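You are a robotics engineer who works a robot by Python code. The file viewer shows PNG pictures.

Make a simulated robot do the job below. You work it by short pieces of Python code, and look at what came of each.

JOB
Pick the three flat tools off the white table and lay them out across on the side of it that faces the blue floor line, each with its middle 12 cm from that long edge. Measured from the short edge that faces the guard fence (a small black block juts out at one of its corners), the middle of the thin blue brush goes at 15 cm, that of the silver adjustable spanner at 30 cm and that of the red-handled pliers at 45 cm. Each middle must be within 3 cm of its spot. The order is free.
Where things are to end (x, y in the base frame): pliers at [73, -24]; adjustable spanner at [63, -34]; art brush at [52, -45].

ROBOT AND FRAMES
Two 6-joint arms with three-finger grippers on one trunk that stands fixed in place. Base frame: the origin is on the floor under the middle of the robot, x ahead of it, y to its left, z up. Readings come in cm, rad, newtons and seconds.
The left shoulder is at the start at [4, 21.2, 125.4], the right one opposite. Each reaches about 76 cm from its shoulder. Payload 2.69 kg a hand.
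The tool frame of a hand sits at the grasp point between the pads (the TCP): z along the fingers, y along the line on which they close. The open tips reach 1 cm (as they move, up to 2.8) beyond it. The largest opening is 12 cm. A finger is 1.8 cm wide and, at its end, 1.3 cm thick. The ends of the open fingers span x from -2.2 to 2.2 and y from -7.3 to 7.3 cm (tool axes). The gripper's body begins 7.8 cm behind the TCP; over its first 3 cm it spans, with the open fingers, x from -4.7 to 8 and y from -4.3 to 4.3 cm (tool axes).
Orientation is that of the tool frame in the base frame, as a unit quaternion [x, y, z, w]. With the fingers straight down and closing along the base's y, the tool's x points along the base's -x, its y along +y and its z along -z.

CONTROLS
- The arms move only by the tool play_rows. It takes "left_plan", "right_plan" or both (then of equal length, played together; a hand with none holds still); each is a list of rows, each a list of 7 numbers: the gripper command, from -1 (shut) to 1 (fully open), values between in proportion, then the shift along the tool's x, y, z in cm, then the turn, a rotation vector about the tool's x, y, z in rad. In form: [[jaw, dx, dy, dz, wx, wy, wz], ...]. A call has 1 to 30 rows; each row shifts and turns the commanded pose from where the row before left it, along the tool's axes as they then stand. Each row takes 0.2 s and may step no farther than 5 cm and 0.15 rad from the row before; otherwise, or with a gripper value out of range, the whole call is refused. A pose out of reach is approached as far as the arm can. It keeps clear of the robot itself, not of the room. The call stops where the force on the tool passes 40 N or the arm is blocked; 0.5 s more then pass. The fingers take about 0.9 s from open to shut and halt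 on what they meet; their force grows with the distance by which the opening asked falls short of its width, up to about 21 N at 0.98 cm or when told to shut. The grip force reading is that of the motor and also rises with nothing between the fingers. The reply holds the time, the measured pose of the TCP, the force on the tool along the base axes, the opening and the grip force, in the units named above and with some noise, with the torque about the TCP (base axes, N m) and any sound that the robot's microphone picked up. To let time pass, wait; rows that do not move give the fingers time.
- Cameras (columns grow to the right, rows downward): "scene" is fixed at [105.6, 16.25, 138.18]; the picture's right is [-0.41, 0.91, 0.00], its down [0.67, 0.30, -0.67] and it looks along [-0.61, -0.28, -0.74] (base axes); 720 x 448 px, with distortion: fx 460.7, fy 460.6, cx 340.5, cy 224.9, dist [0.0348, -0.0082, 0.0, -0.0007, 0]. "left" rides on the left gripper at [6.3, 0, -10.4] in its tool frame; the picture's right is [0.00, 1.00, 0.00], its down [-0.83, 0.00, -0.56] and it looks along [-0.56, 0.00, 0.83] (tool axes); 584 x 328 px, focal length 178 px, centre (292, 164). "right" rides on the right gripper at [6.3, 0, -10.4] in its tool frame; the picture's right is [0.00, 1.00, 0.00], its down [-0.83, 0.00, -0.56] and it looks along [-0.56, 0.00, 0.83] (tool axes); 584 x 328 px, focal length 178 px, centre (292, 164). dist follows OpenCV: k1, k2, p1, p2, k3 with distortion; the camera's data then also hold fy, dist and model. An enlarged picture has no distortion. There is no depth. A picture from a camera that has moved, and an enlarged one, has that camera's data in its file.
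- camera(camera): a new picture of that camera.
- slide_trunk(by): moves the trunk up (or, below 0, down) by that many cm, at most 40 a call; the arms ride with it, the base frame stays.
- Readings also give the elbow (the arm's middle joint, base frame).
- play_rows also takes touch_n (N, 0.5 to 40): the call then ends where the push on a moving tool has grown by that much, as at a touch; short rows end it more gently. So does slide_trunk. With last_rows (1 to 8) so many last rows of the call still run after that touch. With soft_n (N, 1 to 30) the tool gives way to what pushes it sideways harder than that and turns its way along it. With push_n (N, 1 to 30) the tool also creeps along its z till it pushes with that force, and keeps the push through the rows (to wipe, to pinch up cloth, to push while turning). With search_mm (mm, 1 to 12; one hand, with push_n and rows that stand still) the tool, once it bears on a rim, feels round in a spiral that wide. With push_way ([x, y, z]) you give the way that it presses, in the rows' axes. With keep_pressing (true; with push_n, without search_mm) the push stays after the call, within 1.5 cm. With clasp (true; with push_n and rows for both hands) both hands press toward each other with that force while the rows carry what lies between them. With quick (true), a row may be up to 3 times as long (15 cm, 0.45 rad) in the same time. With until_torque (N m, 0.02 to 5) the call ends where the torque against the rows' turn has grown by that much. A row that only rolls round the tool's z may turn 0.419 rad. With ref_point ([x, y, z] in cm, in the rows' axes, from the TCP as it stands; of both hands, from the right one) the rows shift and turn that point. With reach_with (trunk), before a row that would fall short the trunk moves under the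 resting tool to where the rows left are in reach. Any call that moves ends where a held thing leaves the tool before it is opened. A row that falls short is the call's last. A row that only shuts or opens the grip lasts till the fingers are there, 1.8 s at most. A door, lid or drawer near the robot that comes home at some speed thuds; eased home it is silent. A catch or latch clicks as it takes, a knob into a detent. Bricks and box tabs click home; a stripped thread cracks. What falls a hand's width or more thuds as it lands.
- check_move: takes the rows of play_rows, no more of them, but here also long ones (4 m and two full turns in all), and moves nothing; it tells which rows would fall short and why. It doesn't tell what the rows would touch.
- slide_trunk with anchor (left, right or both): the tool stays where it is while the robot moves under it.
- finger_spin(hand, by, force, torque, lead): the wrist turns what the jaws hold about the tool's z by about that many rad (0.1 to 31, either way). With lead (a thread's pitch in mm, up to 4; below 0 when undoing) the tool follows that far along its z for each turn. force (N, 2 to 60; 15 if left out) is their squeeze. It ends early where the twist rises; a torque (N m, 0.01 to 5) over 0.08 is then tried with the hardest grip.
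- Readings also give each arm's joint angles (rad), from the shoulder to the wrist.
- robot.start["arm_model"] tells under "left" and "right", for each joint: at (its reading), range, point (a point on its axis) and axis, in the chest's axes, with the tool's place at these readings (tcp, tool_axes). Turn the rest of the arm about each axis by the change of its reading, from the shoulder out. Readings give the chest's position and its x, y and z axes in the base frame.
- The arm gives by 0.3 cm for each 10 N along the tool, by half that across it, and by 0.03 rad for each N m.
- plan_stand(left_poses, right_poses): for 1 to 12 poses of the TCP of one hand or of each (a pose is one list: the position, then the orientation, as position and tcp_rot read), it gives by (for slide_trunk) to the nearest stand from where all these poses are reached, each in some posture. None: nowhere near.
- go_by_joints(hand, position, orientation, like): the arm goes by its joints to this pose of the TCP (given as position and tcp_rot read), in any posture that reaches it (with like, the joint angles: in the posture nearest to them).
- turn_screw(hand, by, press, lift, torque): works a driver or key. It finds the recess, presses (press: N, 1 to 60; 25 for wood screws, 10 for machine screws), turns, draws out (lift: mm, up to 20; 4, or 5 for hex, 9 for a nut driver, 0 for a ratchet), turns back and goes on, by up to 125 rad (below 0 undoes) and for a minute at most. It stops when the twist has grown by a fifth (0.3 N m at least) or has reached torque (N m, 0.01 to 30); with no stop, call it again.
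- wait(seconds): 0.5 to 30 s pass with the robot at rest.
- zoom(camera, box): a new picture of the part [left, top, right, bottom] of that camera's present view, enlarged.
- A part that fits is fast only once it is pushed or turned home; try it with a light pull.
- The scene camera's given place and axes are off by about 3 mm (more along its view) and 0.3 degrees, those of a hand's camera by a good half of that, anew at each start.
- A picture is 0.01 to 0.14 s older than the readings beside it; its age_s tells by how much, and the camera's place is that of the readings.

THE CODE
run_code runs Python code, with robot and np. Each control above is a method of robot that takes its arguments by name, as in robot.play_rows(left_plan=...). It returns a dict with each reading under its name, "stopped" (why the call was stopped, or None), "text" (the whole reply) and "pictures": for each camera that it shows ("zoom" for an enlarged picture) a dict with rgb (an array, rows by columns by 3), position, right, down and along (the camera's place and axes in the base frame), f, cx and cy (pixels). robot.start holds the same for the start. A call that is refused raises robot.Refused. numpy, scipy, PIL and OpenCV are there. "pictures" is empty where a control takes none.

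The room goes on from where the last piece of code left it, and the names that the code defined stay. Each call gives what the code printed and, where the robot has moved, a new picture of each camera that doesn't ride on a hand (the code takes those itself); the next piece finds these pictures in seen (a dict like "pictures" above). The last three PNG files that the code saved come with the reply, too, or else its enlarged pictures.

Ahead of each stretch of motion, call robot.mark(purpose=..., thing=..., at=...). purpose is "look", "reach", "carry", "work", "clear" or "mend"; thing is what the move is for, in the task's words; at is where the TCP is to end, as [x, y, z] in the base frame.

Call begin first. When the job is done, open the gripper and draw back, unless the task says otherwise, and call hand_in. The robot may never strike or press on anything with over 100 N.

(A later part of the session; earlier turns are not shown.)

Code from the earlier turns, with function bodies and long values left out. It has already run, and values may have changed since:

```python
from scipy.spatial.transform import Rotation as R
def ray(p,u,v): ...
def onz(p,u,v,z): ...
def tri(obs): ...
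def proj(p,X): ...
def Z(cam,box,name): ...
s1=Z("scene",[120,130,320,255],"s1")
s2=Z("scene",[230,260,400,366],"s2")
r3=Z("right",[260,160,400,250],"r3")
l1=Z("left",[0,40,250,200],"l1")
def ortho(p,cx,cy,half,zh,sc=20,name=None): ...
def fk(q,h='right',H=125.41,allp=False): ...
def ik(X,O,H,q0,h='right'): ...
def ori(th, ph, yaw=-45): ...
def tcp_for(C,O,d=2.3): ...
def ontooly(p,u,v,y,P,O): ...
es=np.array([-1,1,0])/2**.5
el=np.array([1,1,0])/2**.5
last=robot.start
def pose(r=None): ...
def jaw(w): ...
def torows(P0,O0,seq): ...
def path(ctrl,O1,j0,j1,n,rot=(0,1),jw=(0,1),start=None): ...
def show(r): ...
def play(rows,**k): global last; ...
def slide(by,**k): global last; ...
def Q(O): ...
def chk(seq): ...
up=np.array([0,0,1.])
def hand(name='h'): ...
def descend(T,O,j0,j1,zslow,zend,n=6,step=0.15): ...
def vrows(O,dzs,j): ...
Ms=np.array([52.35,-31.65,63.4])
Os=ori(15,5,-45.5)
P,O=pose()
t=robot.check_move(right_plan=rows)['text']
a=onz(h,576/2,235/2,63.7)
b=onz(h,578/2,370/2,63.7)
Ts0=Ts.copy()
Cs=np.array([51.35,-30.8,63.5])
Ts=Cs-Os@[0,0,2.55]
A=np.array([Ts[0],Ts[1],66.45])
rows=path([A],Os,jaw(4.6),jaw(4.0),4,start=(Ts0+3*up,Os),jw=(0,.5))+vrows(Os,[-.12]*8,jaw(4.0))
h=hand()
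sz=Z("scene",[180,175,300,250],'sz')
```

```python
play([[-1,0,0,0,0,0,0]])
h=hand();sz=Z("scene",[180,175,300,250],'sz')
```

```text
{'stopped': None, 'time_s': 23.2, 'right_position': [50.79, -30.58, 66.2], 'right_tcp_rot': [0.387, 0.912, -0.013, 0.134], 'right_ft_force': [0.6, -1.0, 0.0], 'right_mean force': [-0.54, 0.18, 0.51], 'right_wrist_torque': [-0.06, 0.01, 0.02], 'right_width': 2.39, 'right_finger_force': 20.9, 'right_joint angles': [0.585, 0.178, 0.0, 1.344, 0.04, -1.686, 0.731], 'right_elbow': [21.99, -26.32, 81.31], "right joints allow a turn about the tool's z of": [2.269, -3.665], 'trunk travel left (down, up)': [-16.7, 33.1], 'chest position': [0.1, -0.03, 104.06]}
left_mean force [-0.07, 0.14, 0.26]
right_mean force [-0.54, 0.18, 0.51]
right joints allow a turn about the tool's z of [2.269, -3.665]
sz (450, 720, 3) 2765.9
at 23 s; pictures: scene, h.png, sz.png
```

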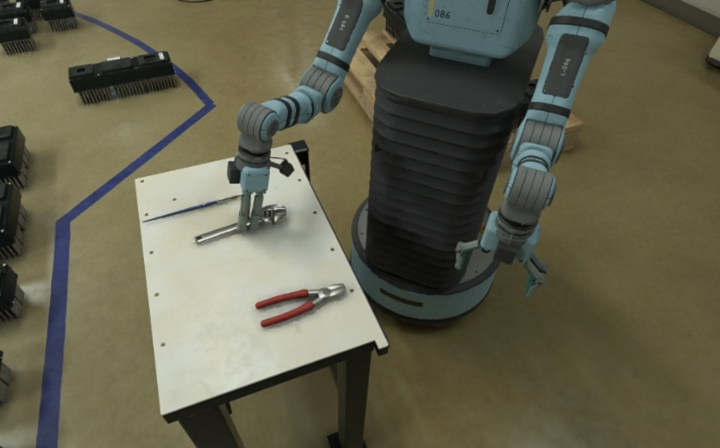

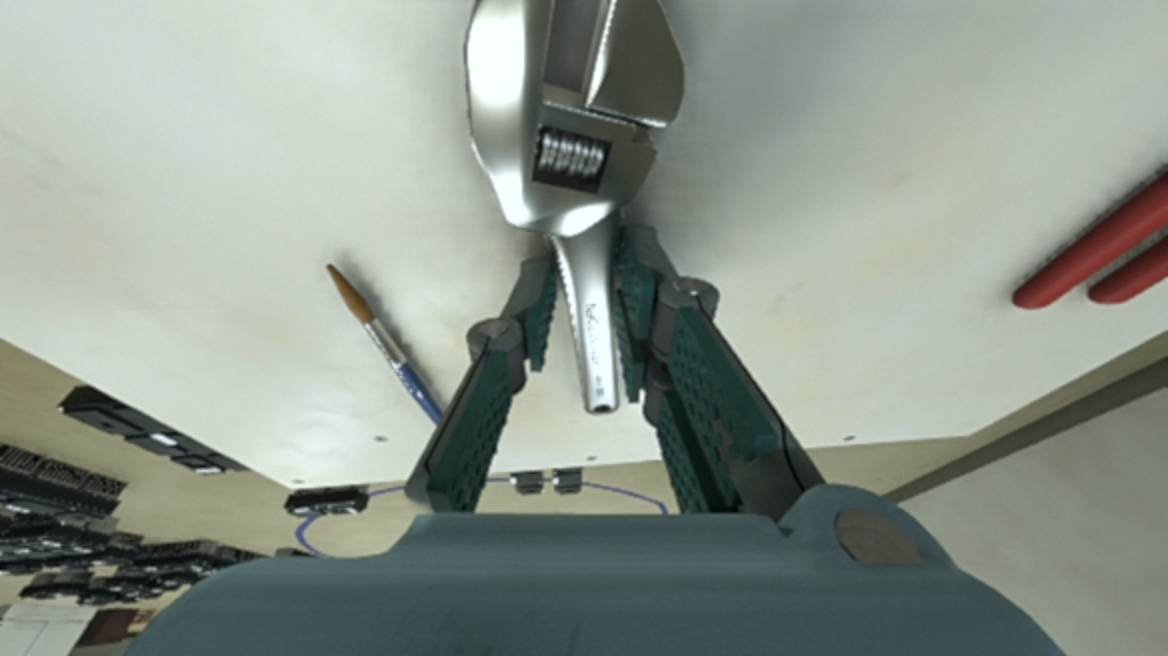

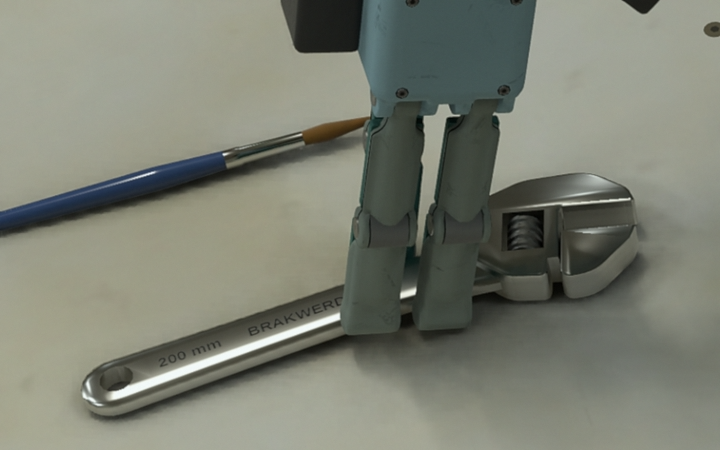

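```python
hole=tri([(h,602/2,408/2),(sz,116,379)]);print(hole)
a=onz(h,587/2,270/2,63.8);ax=hole[0]-a;ax[2]=0;ax/=np.linalg.norm(ax);ys=np.degrees(np.arctan2(ax[1],ax[0]));print(ys)
Ms=hole[0]-ax*9.25;print(Ms)
P=np.array([50.76,-30.52,66.15])
dR=R.from_euler('z',-44.5-ys,degrees=True).as_matrix()
Os2=dR@Os;Ts2=np.array([62.6,-33.9,Ms[2]])+dR@(P-Ms)
print(Ts2,[np.linalg.norm(Ts2-22.04*Os2[:,2]-[3.98,-21.19,H]) for H in (96,94,92)])
rows=path([P+8*up,Ts2+11*up],Os2,-1,-1,11,rot=(.2,.9),start=(P,Os))
t=robot.check_move(right_plan=rows+vrows(Os2,[-1.3],-1))['text'];print(t);assert 'every' in t and abs(ys+41)<3
robot.mark(purpose="carry",thing="silver adjustable spanner",at=[float(x) for x in Ts2])
play(rows)
h=hand();sz=Z("scene",[120,130,320,255],'sz')
```

```text
(array([ 59.42, -37.6 ,  63.8 ]), [np.float64(0.11745101326466732), np.float64(0.11745101326466419)])
-39.55245735891222
[ 52.29 -31.71  63.8 ]
[ 61.18 -32.58  66.15] [np.float64(53.47533812207613), np.float64(53.18875598984611), np.float64(52.97618087616746)]
every row is in reach
{'stopped': None, 'time_s': 25.8, 'right_position': [61.06, -32.57, 77.16], 'right_tcp_rot': [0.427, 0.894, -0.016, 0.138], 'right_ft_force': [0.1, -0.1, -2.8], 'right_wrist_torque': [0.02, -0.01, 0.0], 'right_width': 2.39, 'right_finger_force': 20.9, 'right_joint angles': [1.232, 0.157, 0.0, 0.506, -0.063, -1.487, 0.747], 'right_elbow': [32.24, -25.87, 97.03], "right joints allow a turn about the tool's z of": [2.269, -3.665], 'trunk travel left (down, up)': [-16.7, 33.1], 'chest position': [0.14, -0.04, 104.06]}
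right joints allow a turn about the tool's z of [2.269, -3.665]
sz (450, 720, 3) 1660.3
at 26 s; pictures: scene, h.png, sz.png
```

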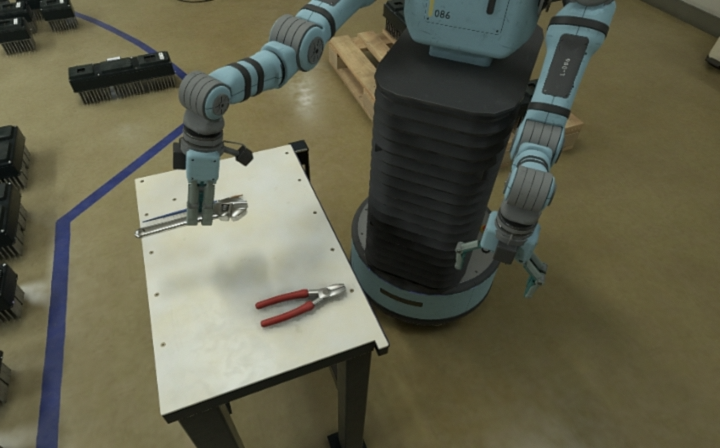

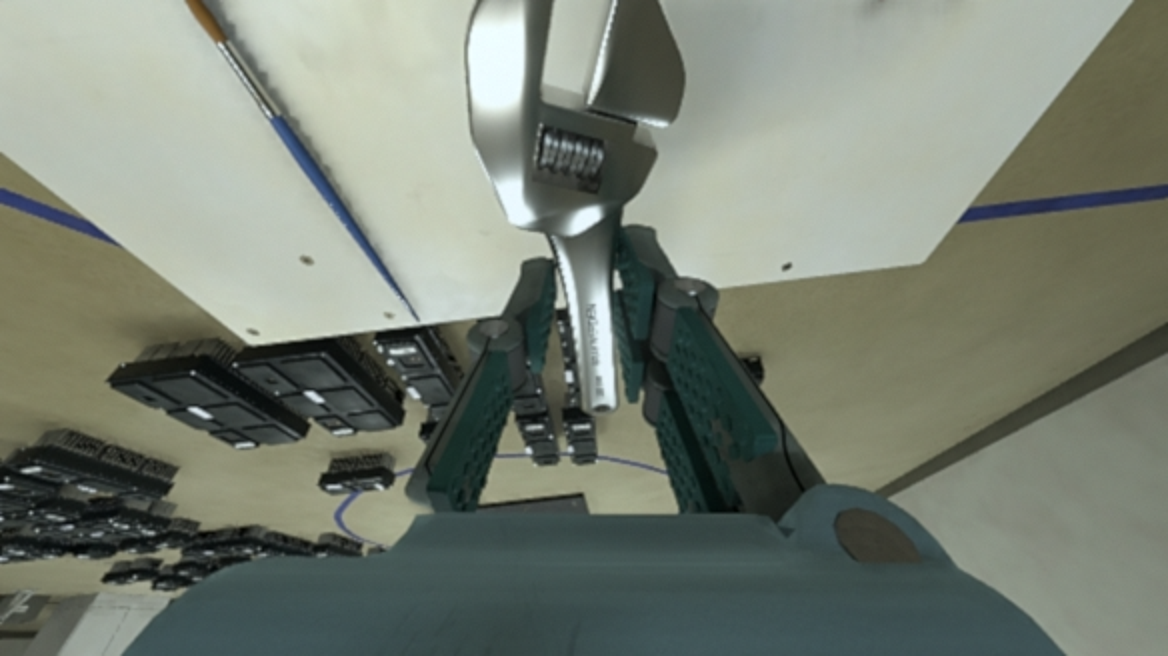

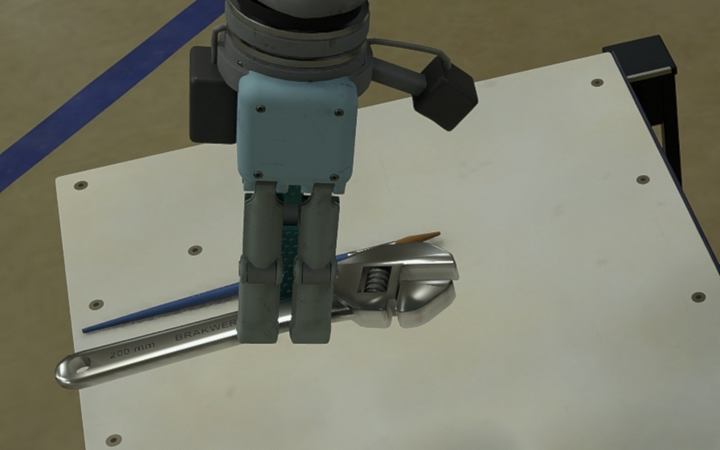

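```python
slide(-10.0)
play(vrows(Os2,[-.35,-.25,-.15,-.12,-.12,-.12,-.12,-.12,-.12,-.12],-1),touch_n=3.0)
if last['stopped'] and last['right_position'][2]<66.45:
    robot.mark(purpose="clear",thing="silver adjustable spanner",at=[float(x) for x in Ts2+3*up])
    play([[jaw(w),*map(float,Os2.T@(up*d)),0,0,0] for w,d in ((2.6,0),(3.3,.1),(4.0,.15))])
h=hand();sz=Z("scene",[120,180,360,330],'sz')
```

```text
{'stopped': None, 'time_s': 27.6, 'right_position': [61.2, -32.6, 67.09], 'right_tcp_rot': [0.427, 0.894, -0.017, 0.136], 'right_ft_force': [-0.5, -0.3, -2.9], 'right_wrist_torque': [-0.03, 0.0, 0.02], 'right_width': 2.39, 'right_finger_force': 20.4, 'right_joint angles': [1.246, 0.157, 0.0, 0.478, -0.065, -1.477, 0.747], 'right_elbow': [32.36, -25.76, 87.04], 'trunk travel left (down, up)': [-6.7, 43.1], 'chest position': [-0.04, 0.07, 93.81]}
{'stopped': "stopped in row 7 (right hand): the force on the tool changed by as much as was asked; the commanded pose now lies on the row's line, as far along as the tool got", 'time_s': 29.4, 'right_position': [61.21, -32.58, 66.09], 'right_tcp_rot': [0.427, 0.894, -0.018, 0.137], 'right_ft_force': [0.3, 0.2, -2.4], 'right_wrist_torque': [-0.09, -0.05, 0.03], 'right_width': 2.39, 'right_finger_force': 20.6, 'right_joint angles': [1.23, 0.155, 0.0, 0.478, -0.065, -1.457, 0.752], 'right_elbow': [32.46, -25.6, 86.68], "right joints allow a turn about the tool's z of": [2.269, -3.665], 'trunk travel left (down, up)': [-6.6, 43.1], 'chest position': [-0.04, 0.08, 93.82]}
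right joints allow a turn about the tool's z of [2.269, -3.665]
stopped in row 7 (right hand) the force on the tool changed by as much as was asked; the commanded pose now lies on the row's line, as far along as the tool got
{'stopped': None, 'time_s': 30.4, 'right_position': [61.21, -32.42, 66.52], 'right_tcp_rot': [0.427, 0.893, -0.018, 0.138], 'right_ft_force': [0.0, -0.7, -0.5], 'right_wrist_torque': [-0.01, 0.0, 0.0], 'right_width': 4.0, 'right_finger_force': 0.1, 'right_joint angles': [1.234, 0.154, 0.0, 0.482, -0.066, -1.464, 0.752], 'right_elbow': [32.25, -25.64, 87.12], "right joints allow a turn about the tool's z of": [2.269, -3.665], 'trunk travel left (down, up)': [-6.6, 43.1], 'chest position': [-0.06, 0.09, 93.82]}
right joints allow a turn about the tool's z of [2.269, -3.665]
sz (450, 720, 3) 1383.8
at 30 s; pictures: scene, h.png, sz.png
```

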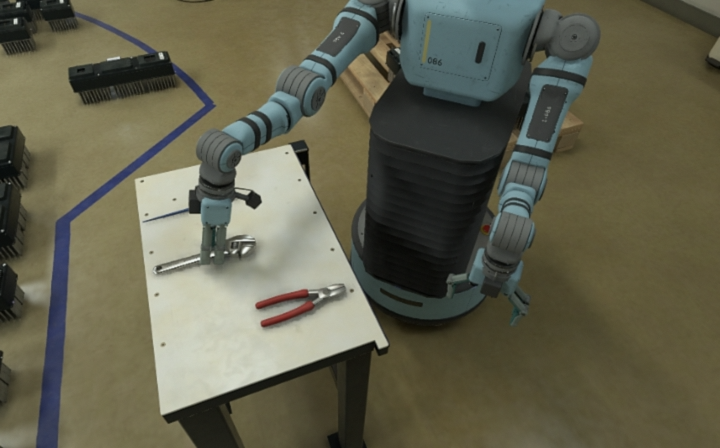

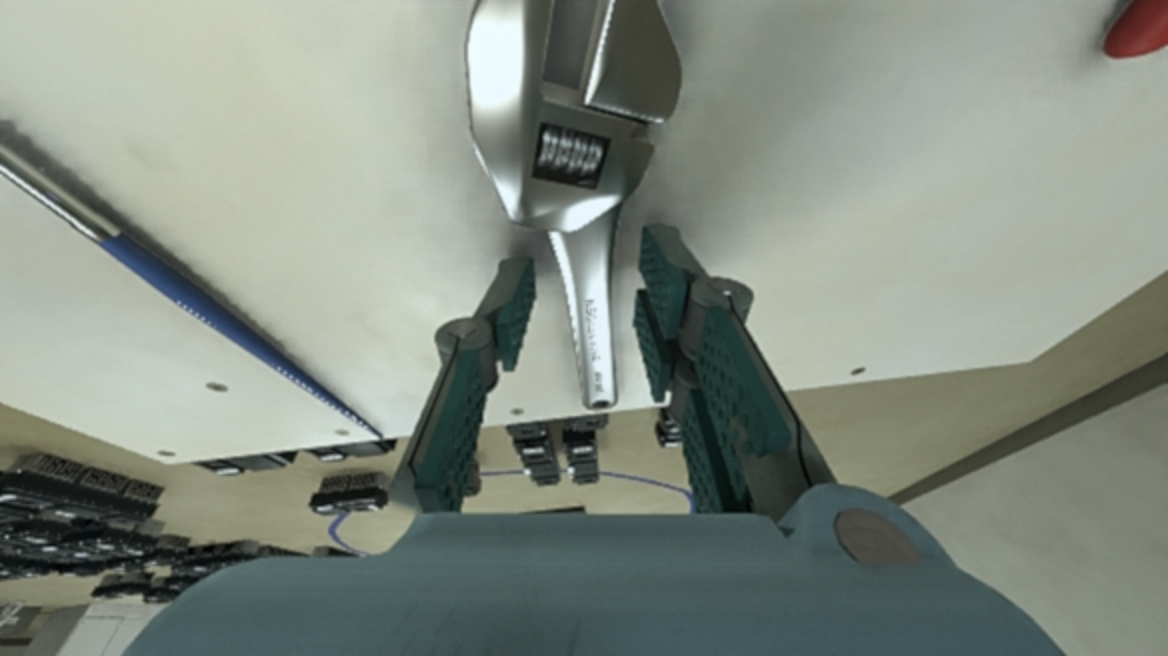

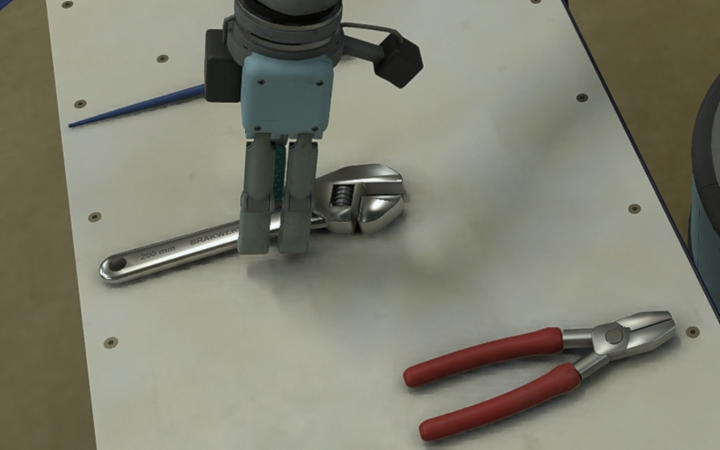

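```python
a=onz(sz,99,270,63.6);b=onz(sz,404,185,64.1);print('spanner',a,b,(a+b)/2)
tip=onz(s2,489,113,64.0);e1=onz(s2,107,196,63.65);e2=onz(s2,130,272,63.65);piv=onz(s2,403,135,64.3)
print(tip,e1,e2,piv,tri([(s2,403,135),(r3,447,219)]))
end=(e1+e2)/2;axp=end-tip;axp[2]=0;Lp=np.linalg.norm(axp);axp/=Lp;Mp=(tip+end)/2;print(Lp,np.degrees(np.arctan2(axp[1],axp[0])),Mp)
def plgrasp(O,sf=7.8,w=4.8,zc=63.65):
    n=O[2];dep=-(n@[0.9,-w/2-1.3,2.77]);tz=62.97+dep
    fc=O@[2.2,w/2,2.77];C=tip+axp*(sf+.5);C[2]=zc
    A=np.array([axp[:2],O[:2,1]]);b=np.array([sf+axp[:2]@(tip-fc)[:2],O[:,1]@C-O[2,1]*tz])
    return np.r_[np.linalg.solve(A,b),tz]
P,O=pose()
for th,ph,yaw in [(35,11,-43),(36,11,-42),(37,11,-42),(38,11,-41),(39,11,-40)]:
    Op=ori(th,ph,yaw);Tp=plgrasp(Op)
    rows=path([P+5*up,Tp+5.5*up,Tp+3*up],Op,jaw(4),jaw(7),14,rot=(.12,.92),jw=(.2,.7))
    print(th,ph,yaw,Tp,robot.check_move(right_plan=rows+vrows(Op,[-1.7,-1.7],0))['text'][:130])
```

```text
spanner [ 70.12 -40.94  63.6 ] [ 55.63 -25.94  64.1 ] [ 62.87 -33.44  63.85]
[58.17 -4.08 64.  ] [ 69.02 -17.86  63.65] [ 71.91 -14.95  63.65] [61.06 -7.06 64.3 ] (array([61.07, -7.02, 64.33]), [np.float64(0.02748024131108149), np.float64(0.02748024131108709)])
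17.405203224668814 -45.08812069393088 [ 64.32 -10.24  63.83]
35 11 -43 [ 63.53 -10.22  66.41] every row is in reach
36 11 -42 [ 63.52 -10.21  66.4 ] every row is in reach
37 11 -42 [ 63.47 -10.17  66.38] right hand would fall short: row 14, 15, 16 (row 14: the arm would meet the robot's body; short by 0.8 cm and 0.0 rad; the last po
38 11 -41 [ 63.47 -10.16  66.36] right hand would fall short: row 13, 14, 15, 16 (row 13: the arm would meet the robot's body; short by 1.2 cm and 0.0 rad; the las
39 11 -40 [ 63.46 -10.16  66.35] right hand would fall short: row 12, 13, 14, 15, 16 (row 12: the arm would meet the robot's body; short by 0.4 cm and 0.0 rad; no
at 30 s; pictures: scene
```

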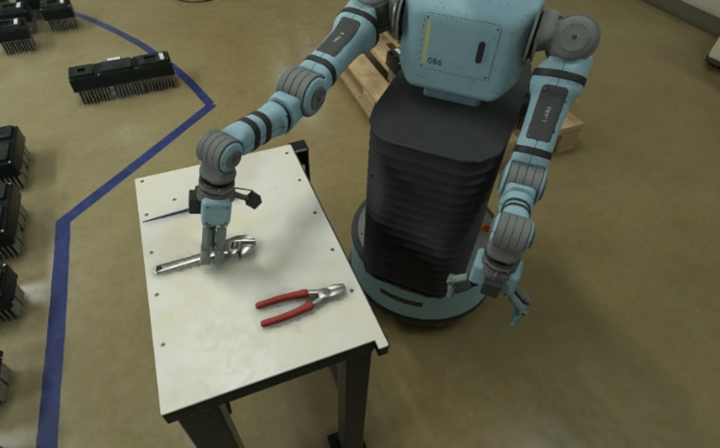

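```python
Op=ori(35.5,11,-42);Tp=plgrasp(Op)
rows=path([P+6*up,Tp+5.5*up,Tp+3*up],Op,jaw(4),jaw(7),14,rot=(.12,.92),jw=(.2,.7))
t=robot.check_move(right_plan=rows)['text'];print(t);assert 'every' in t
robot.mark(purpose="reach",thing="red-handled pliers",at=[float(x) for x in Tp])
play(rows)
h=hand();sz=Z("scene",[230,240,400,346],'sz');ortho(h,64,-11,13,63.7,28,'o2');
```

```text
every row is in reach
{'stopped': None, 'time_s': 33.8, 'right_position': [63.52, -10.16, 69.3], 'right_tcp_rot': [0.366, 0.876, -0.023, 0.314], 'right_ft_force': [0.7, 0.2, -0.4], 'right_wrist_torque': [-0.03, -0.03, -0.03], 'right_width': 7.0, 'right_finger_force': 0.0, 'right_joint angles': [1.045, -0.363, 0.0, 0.806, -0.607, -1.384, 1.028], 'right_elbow': [29.07, -10.67, 82.64], "right joints allow a turn about the tool's z of": [1.92, -4.014], 'trunk travel left (down, up)': [-6.6, 43.1], 'chest position': [-0.06, 0.1, 93.82]}
right joints allow a turn about the tool's z of [1.92, -4.014]
sz (450, 720, 3) 1955.0
at 34 s; pictures: scene, h.png, sz.png, o2.png
```

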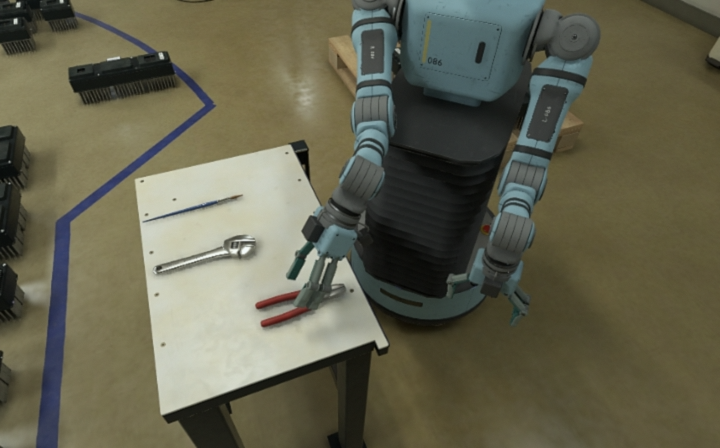

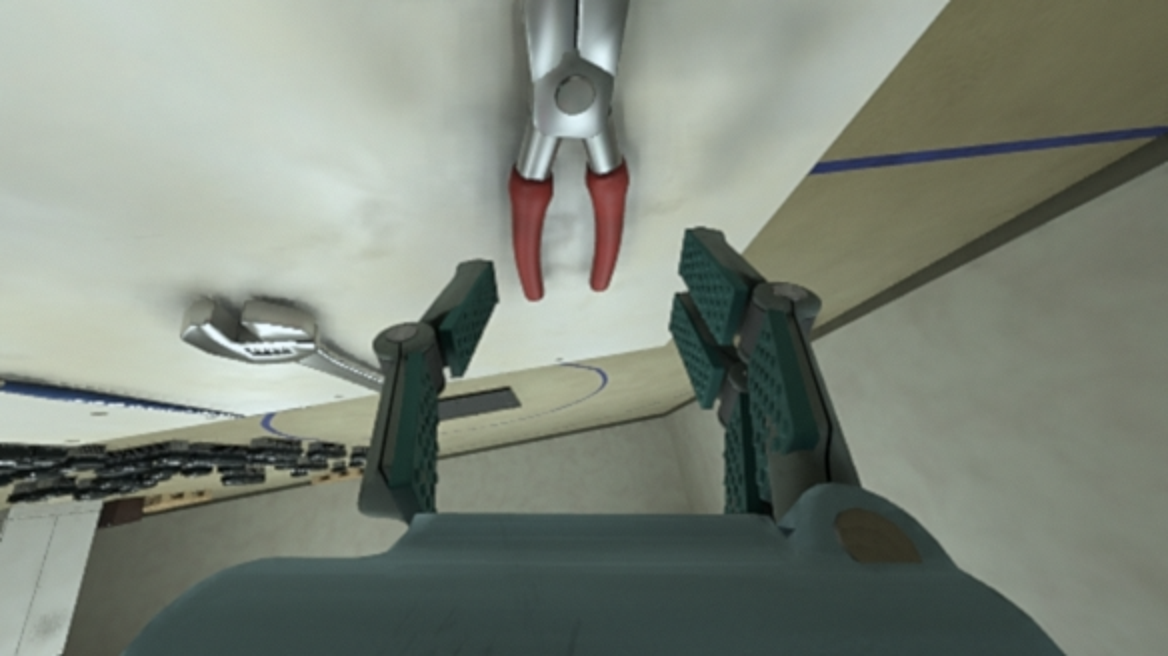

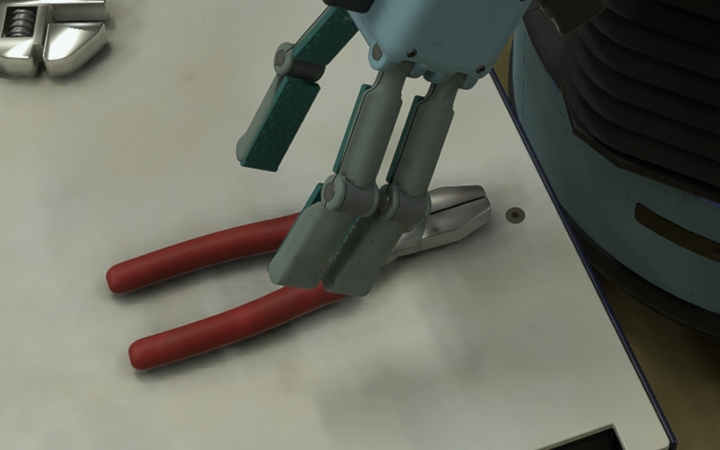

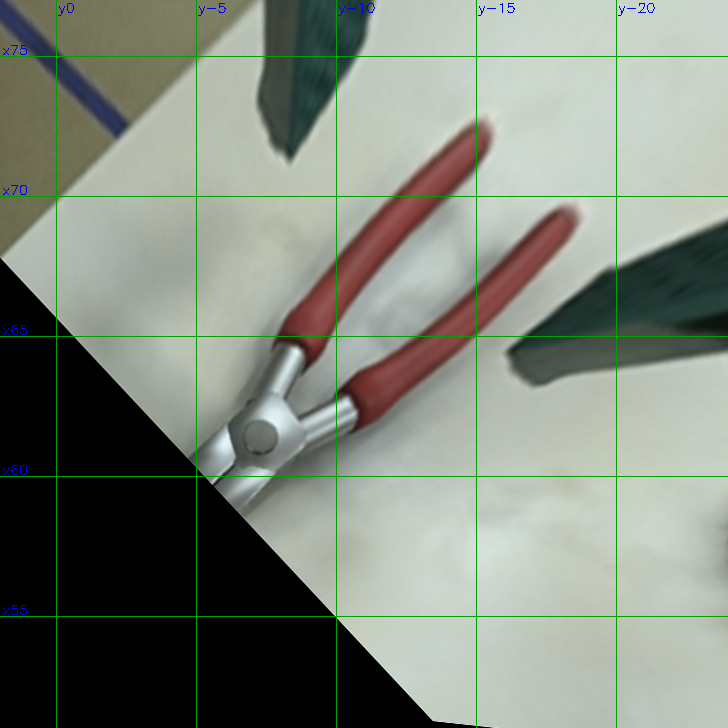

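```python
print(onz(h,575/2,95/2,64.3))
A=Tp+0.35*up+0.1*axp
rows=path([A],Op,jaw(7),jaw(6.5),4,start=(Tp+3*up,Op),jw=(0,.5))+vrows(Op,[-.12]*8,jaw(6.5))
play(rows,touch_n=2.0)
h=hand();sz=Z("scene",[240,250,370,335],'sz');hz=Z('right',[212,70,372,170],'hz')
```

```text
[61.02 -7.05 64.3 ]
{'stopped': "stopped in row 9 (right hand): the force on the tool changed by as much as was asked; the commanded pose now lies on the row's line, as far along as the tool got", 'time_s': 36.4, 'right_position': [63.56, -10.41, 66.54], 'right_tcp_rot': [0.366, 0.875, -0.024, 0.314], 'right_ft_force': [0.5, 0.2, 1.3], 'right_wrist_torque': [-0.04, 0.0, 0.02], 'right_width': 6.5, 'right_finger_force': 0.0, 'right_joint angles': [1.016, -0.351, 0.0, 0.742, -0.614, -1.302, 1.066], 'right_elbow': [28.99, -11.03, 81.86], "right joints allow a turn about the tool's z of": [1.92, -4.014], 'trunk travel left (down, up)': [-6.6, 43.1], 'chest position': [-0.07, 0.1, 93.82]}
right joints allow a turn about the tool's z of [1.92, -4.014]
stopped in row 9 (right hand) the force on the tool changed by as much as was asked; the commanded pose now lies on the row's line, as far along as the tool got
sz (450, 720, 3) 2443.7
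hz (328, 584, 3) 583.7
at 36 s; pictures: scene, h.png, sz.png, hz.png
```

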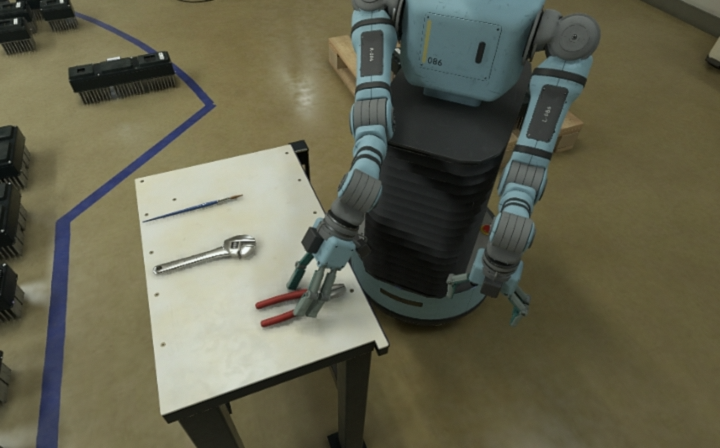

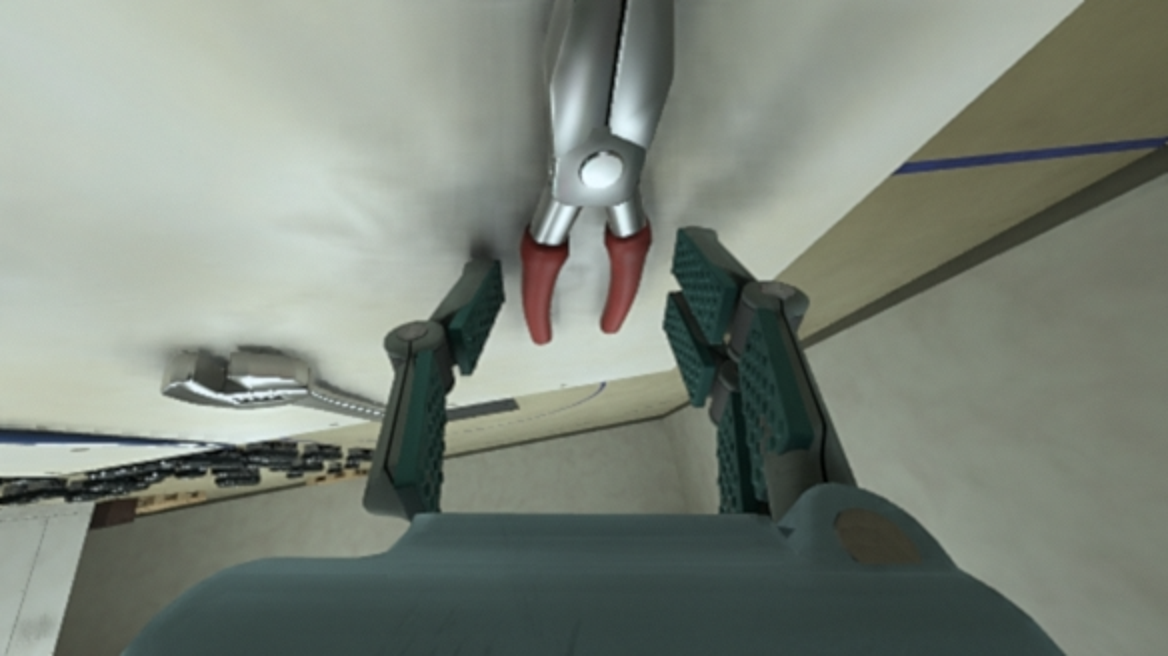

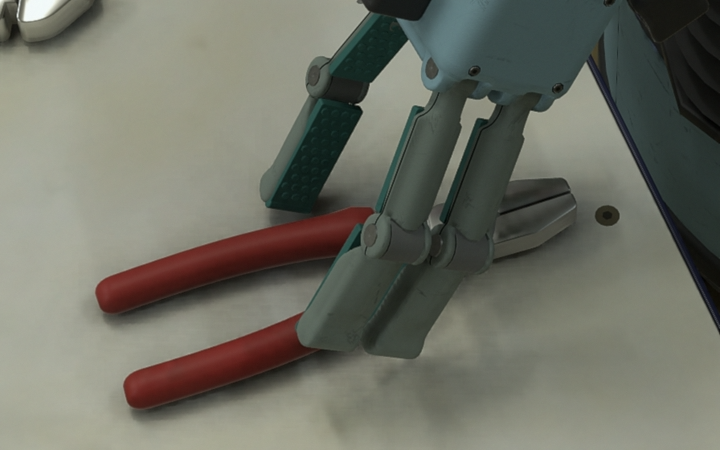

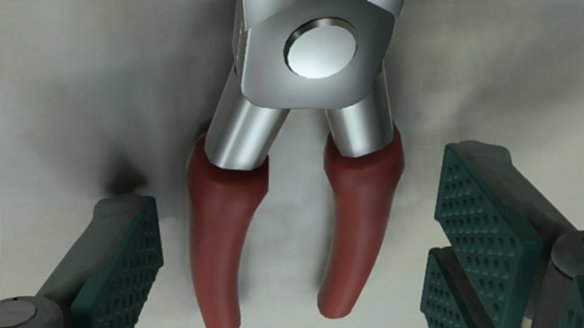

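```python
play([[-1,0,0,0,0,0,0]])
h=hand();sz=Z("scene",[240,250,370,335],'sz');hz=Z('right',[212,70,372,170],'hz')
```

```text
{'stopped': None, 'time_s': 37.5, 'right_position': [63.54, -10.4, 66.52], 'right_tcp_rot': [0.366, 0.875, -0.023, 0.316], 'right_ft_force': [0.1, -0.1, 0.6], 'right_mean force': [-0.22, -0.32, 0.46], 'right_wrist_torque': [-0.06, 0.05, -0.01], 'right_width': 4.88, 'right_finger_force': 21.1, 'right_joint angles': [1.009, -0.353, 0.0, 0.754, -0.616, -1.3, 1.065], 'right_elbow': [28.71, -11.1, 81.56], "right joints allow a turn about the tool's z of": [1.92, -4.014], 'trunk travel left (down, up)': [-6.6, 43.1], 'chest position': [-0.07, 0.1, 93.82]}
left_mean force [-0.69, 0.03, 0.05]
right_mean force [-0.22, -0.32, 0.46]
right joints allow a turn about the tool's z of [1.92, -4.014]
sz (450, 720, 3) 2443.7
hz (328, 584, 3) 583.7
at 38 s; pictures: scene, h.png, sz.png, hz.png
```

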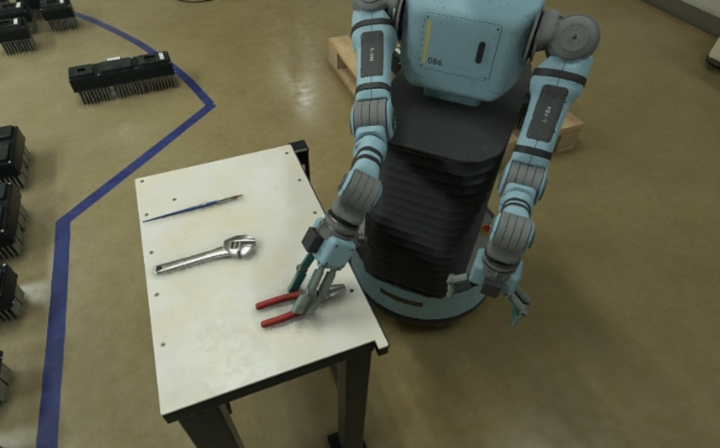

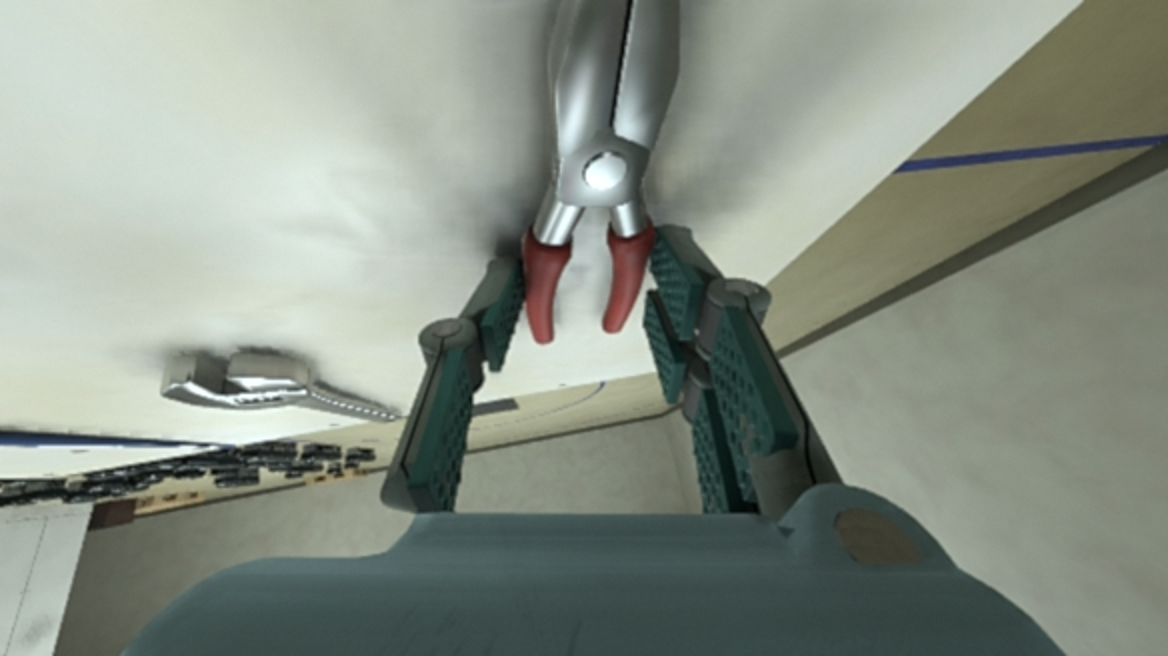

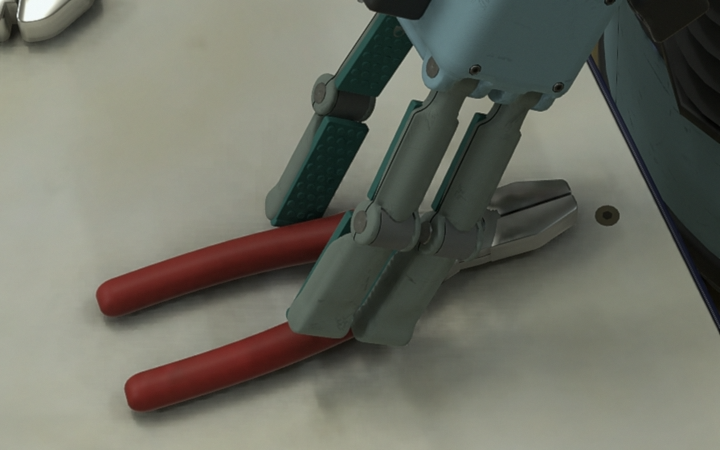

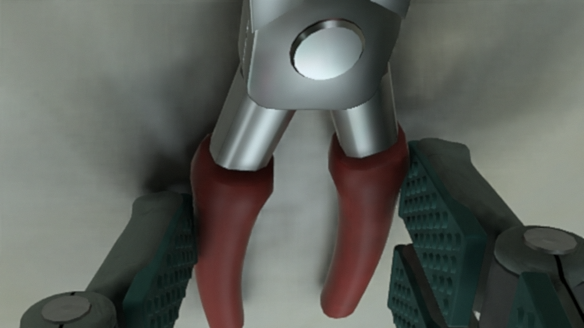

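```python
Pg=np.array([63.57,-10.35,66.48]);Mg=Mp+0.12*el;Mg[2]=63.7
mrel=Op.T@(Mg-Pg);arel=Op.T@axp
Sh=np.array([3.95,-21.1,87.3])
def plplace(th,ph,yaw,tx,ty):
    O=ori(th,ph,yaw);T=np.array([tx,ty,0])-O@mrel;T[2]=63.03-(O[2]@[0.9,-2.44-1.3,2.77]);return T,O
for th,ph,yaw in [(35.5,11,-38),(40,14,-38),(42,15,-38),(43,16,-38),(44,16,-37),(45,15,-37)]:
    T,O=plplace(th,ph,yaw,73.2,-23.4);a=O@arel
    print(th,ph,yaw,T,round(np.linalg.norm(T-22.04*O[:,2]-Sh),2),'yaw',np.degrees(np.arctan2(a[1],a[0])).round(1),'mid z',(T+O@mrel)[2].round(2))
Tp2,Op2=plplace(43,16,-38,72.5,-23.5)
robot.mark(purpose="carry",thing="red-handled pliers",at=[float(x) for x in Tp2])
P1=Pg+2.5*up
play(path([P1],Op,-1,-1,4,start=(Pg,Op)))
h=hand();sz=Z("scene",[240,250,370,335],'sz');hz=Z('right',[212,70,372,170],'hz')
```

```text
35.5 11 -38 [ 72.38 -23.65  66.47] 56.39 yaw -41.1 mid z 63.69
40 14 -38 [ 72.12 -23.62  66.56] 54.75 yaw -42.2 mid z 63.86
42 15 -38 [ 72.02 -23.59  66.57] 54.16 yaw -42.8 mid z 63.92
43 16 -38 [ 71.96 -23.59  66.6 ] 53.78 yaw -43.2 mid z 63.98
44 16 -37 [ 71.93 -23.58  66.58] 53.5 yaw -42.5 mid z 63.97
45 15 -37 [ 71.92 -23.51  66.5 ] 53.53 yaw -42.6 mid z 63.9
{'stopped': None, 'time_s': 38.7, 'right_position': [63.54, -10.5, 68.8], 'right_tcp_rot': [0.366, 0.875, -0.022, 0.315], 'right_ft_force': [0.2, -0.4, -2.9], 'right_wrist_torque': [0.01, -0.01, -0.03], 'right_width': 4.88, 'right_finger_force': 20.5, 'right_joint angles': [1.028, -0.358, 0.0, 0.82, -0.604, -1.374, 1.023], 'right_elbow': [28.84, -10.77, 82.03], "right joints allow a turn about the tool's z of": [1.92, -4.014], 'trunk travel left (down, up)': [-6.6, 43.1], 'chest position': [-0.03, 0.09, 93.82]}
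right joints allow a turn about the tool's z of [1.92, -4.014]
sz (450, 720, 3) 2443.7
hz (328, 584, 3) 583.7
at 39 s; pictures: scene, h.png, sz.png, hz.png
```

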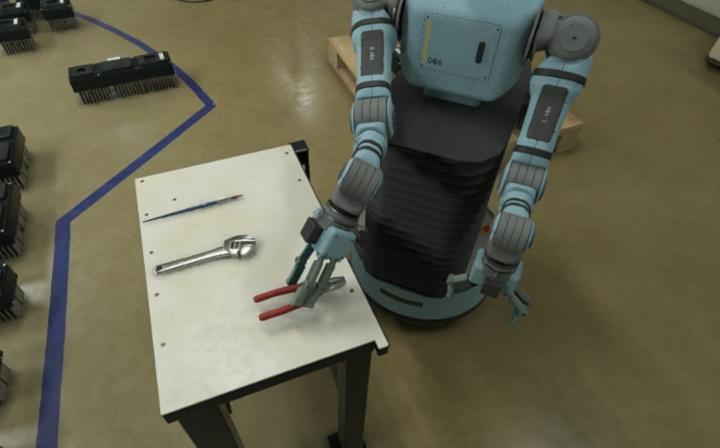

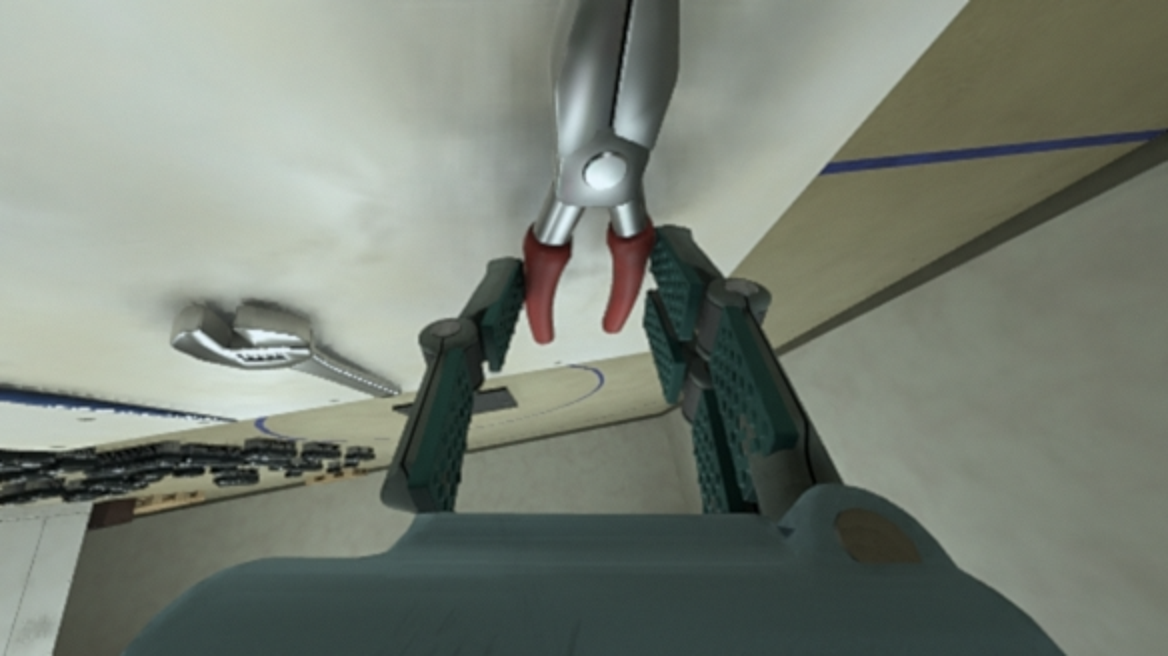

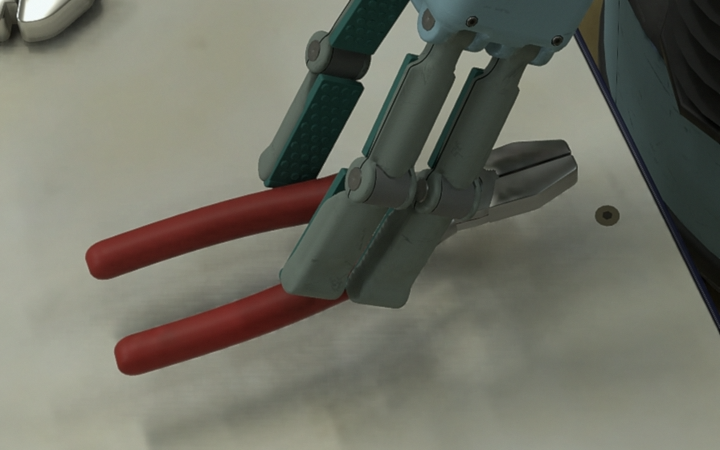

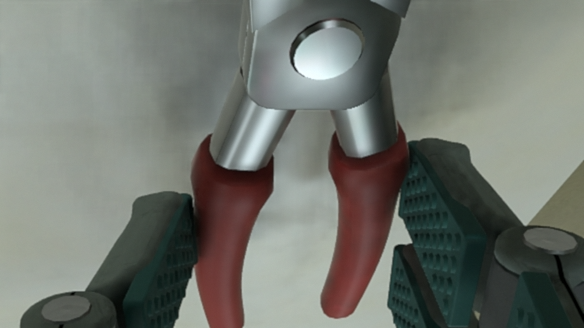

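```python
Tp2,Op2=plplace(42,15,-36.5,72.55,-23.5);print(Tp2,np.linalg.norm(Tp2-22.04*Op2[:,2]-Sh))
rows=path([P1+3*up+(Tp2-Pg)*0.2,Tp2+8*up],Op2,-1,-1,12,rot=(.1,.95),start=(P1,Op))
t=robot.check_move(right_plan=rows+vrows(Op2,[-1.8],-1))['text'];print(t);assert 'every' in t
play(rows)
assert last['stopped'] is None
slide(-6.4)
h=hand();sz=Z("scene",[140,240,320,352],'sz');hz=Z('right',[212,70,372,170],'hz')
```

```text
[ 71.38 -23.72  66.57] 53.3488304839932
every row is in reach
{'stopped': None, 'time_s': 41.7, 'right_position': [71.34, -23.85, 74.34], 'right_tcp_rot': [0.335, 0.865, 0.007, 0.373], 'right_ft_force': [-0.3, 0.2, -1.6], 'right_wrist_torque': [0.01, 0.01, -0.01], 'right_width': 4.88, 'right_finger_force': 20.5, 'right_joint angles': [1.306, -0.051, 0.0, 0.44, -0.33, -1.04, 0.845], 'right_elbow': [32.86, -19.62, 88.97], "right joints allow a turn about the tool's z of": [2.094, -3.84], 'trunk travel left (down, up)': [-6.6, 43.1], 'chest position': [-0.02, 0.08, 93.82]}
right joints allow a turn about the tool's z of [2.094, -3.84]
{'stopped': None, 'time_s': 43.0, 'right_position': [71.41, -23.83, 68.13], 'right_tcp_rot': [0.335, 0.865, 0.007, 0.373], 'right_ft_force': [-0.8, 0.6, -1.7], 'right_wrist_torque': [-0.02, 0.03, 0.01], 'right_width': 4.88, 'right_finger_force': 20.4, 'right_joint angles': [1.302, -0.051, 0.0, 0.445, -0.33, -1.044, 0.843], 'right_elbow': [32.92, -19.74, 82.79], 'trunk travel left (down, up)': [-0.2, 49.5], 'chest position': [-0.08, 0.0, 87.62]}
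sz (450, 720, 3) 1854.3
hz (328, 584, 3) 583.7
at 43 s; pictures: scene, h.png, sz.png, hz.png
```

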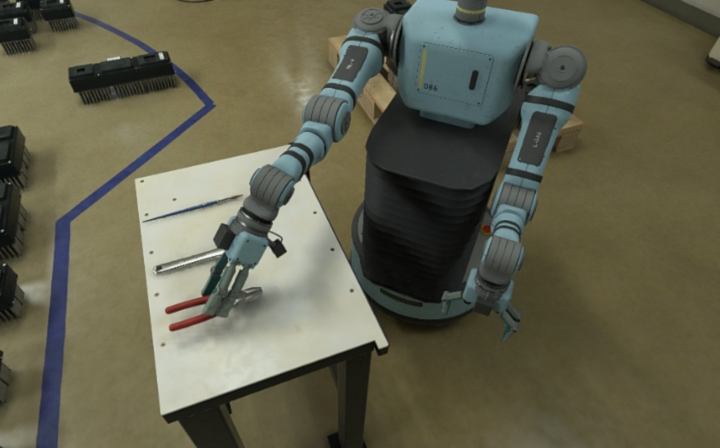

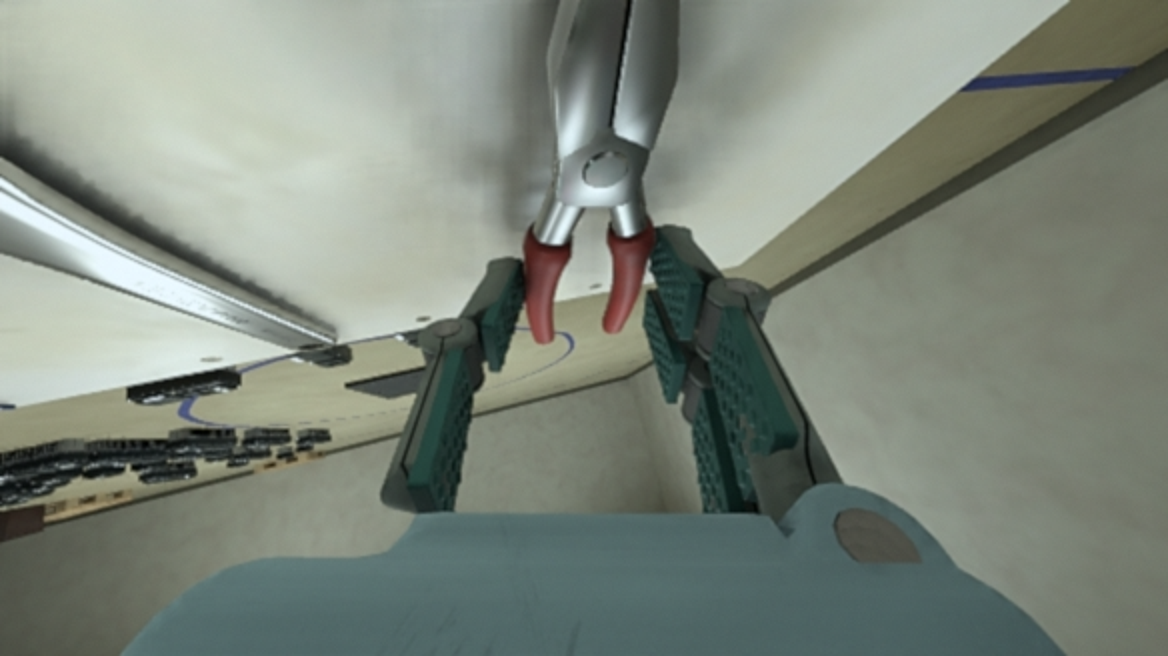

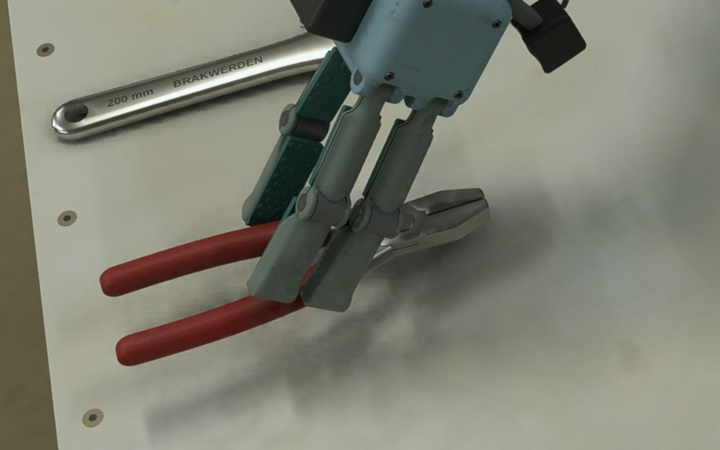

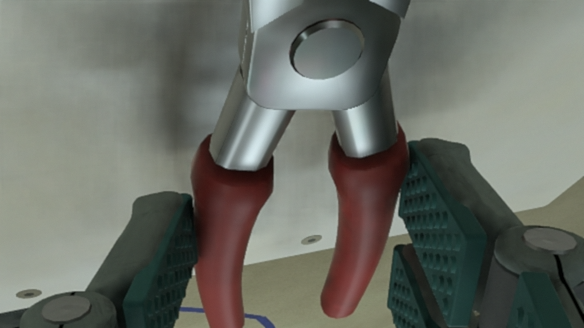

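```python
play(vrows(Op2,[-.35,-.3,-.2,-.15,-.15,-.12,-.1,-.1,-.1],-1),touch_n=4.5)
h=hand();sz=Z("scene",[140,240,320,352],'sz');hz=Z('right',[212,70,372,170],'hz')
```

```text
{'stopped': None, 'time_s': 45.3, 'right_position': [71.38, -23.99, 66.6], 'right_tcp_rot': [0.333, 0.865, 0.007, 0.375], 'right_ft_force': [-0.1, -0.5, -1.2], 'right_wrist_torque': [-0.03, 0.07, -0.03], 'right_width': 4.88, 'right_finger_force': 20.5, 'right_joint angles': [1.288, -0.049, 0.0, 0.41, -0.34, -0.995, 0.86], 'right_elbow': [33.05, -19.71, 82.49], "right joints allow a turn about the tool's z of": [2.094, -3.84], 'trunk travel left (down, up)': [-0.2, 49.5], 'chest position': [-0.05, 0.0, 87.63]}
right joints allow a turn about the tool's z of [2.094, -3.84]
sz (450, 720, 3) 1854.3
hz (328, 584, 3) 583.7
at 45 s; pictures: scene, h.png, sz.png, hz.png
```

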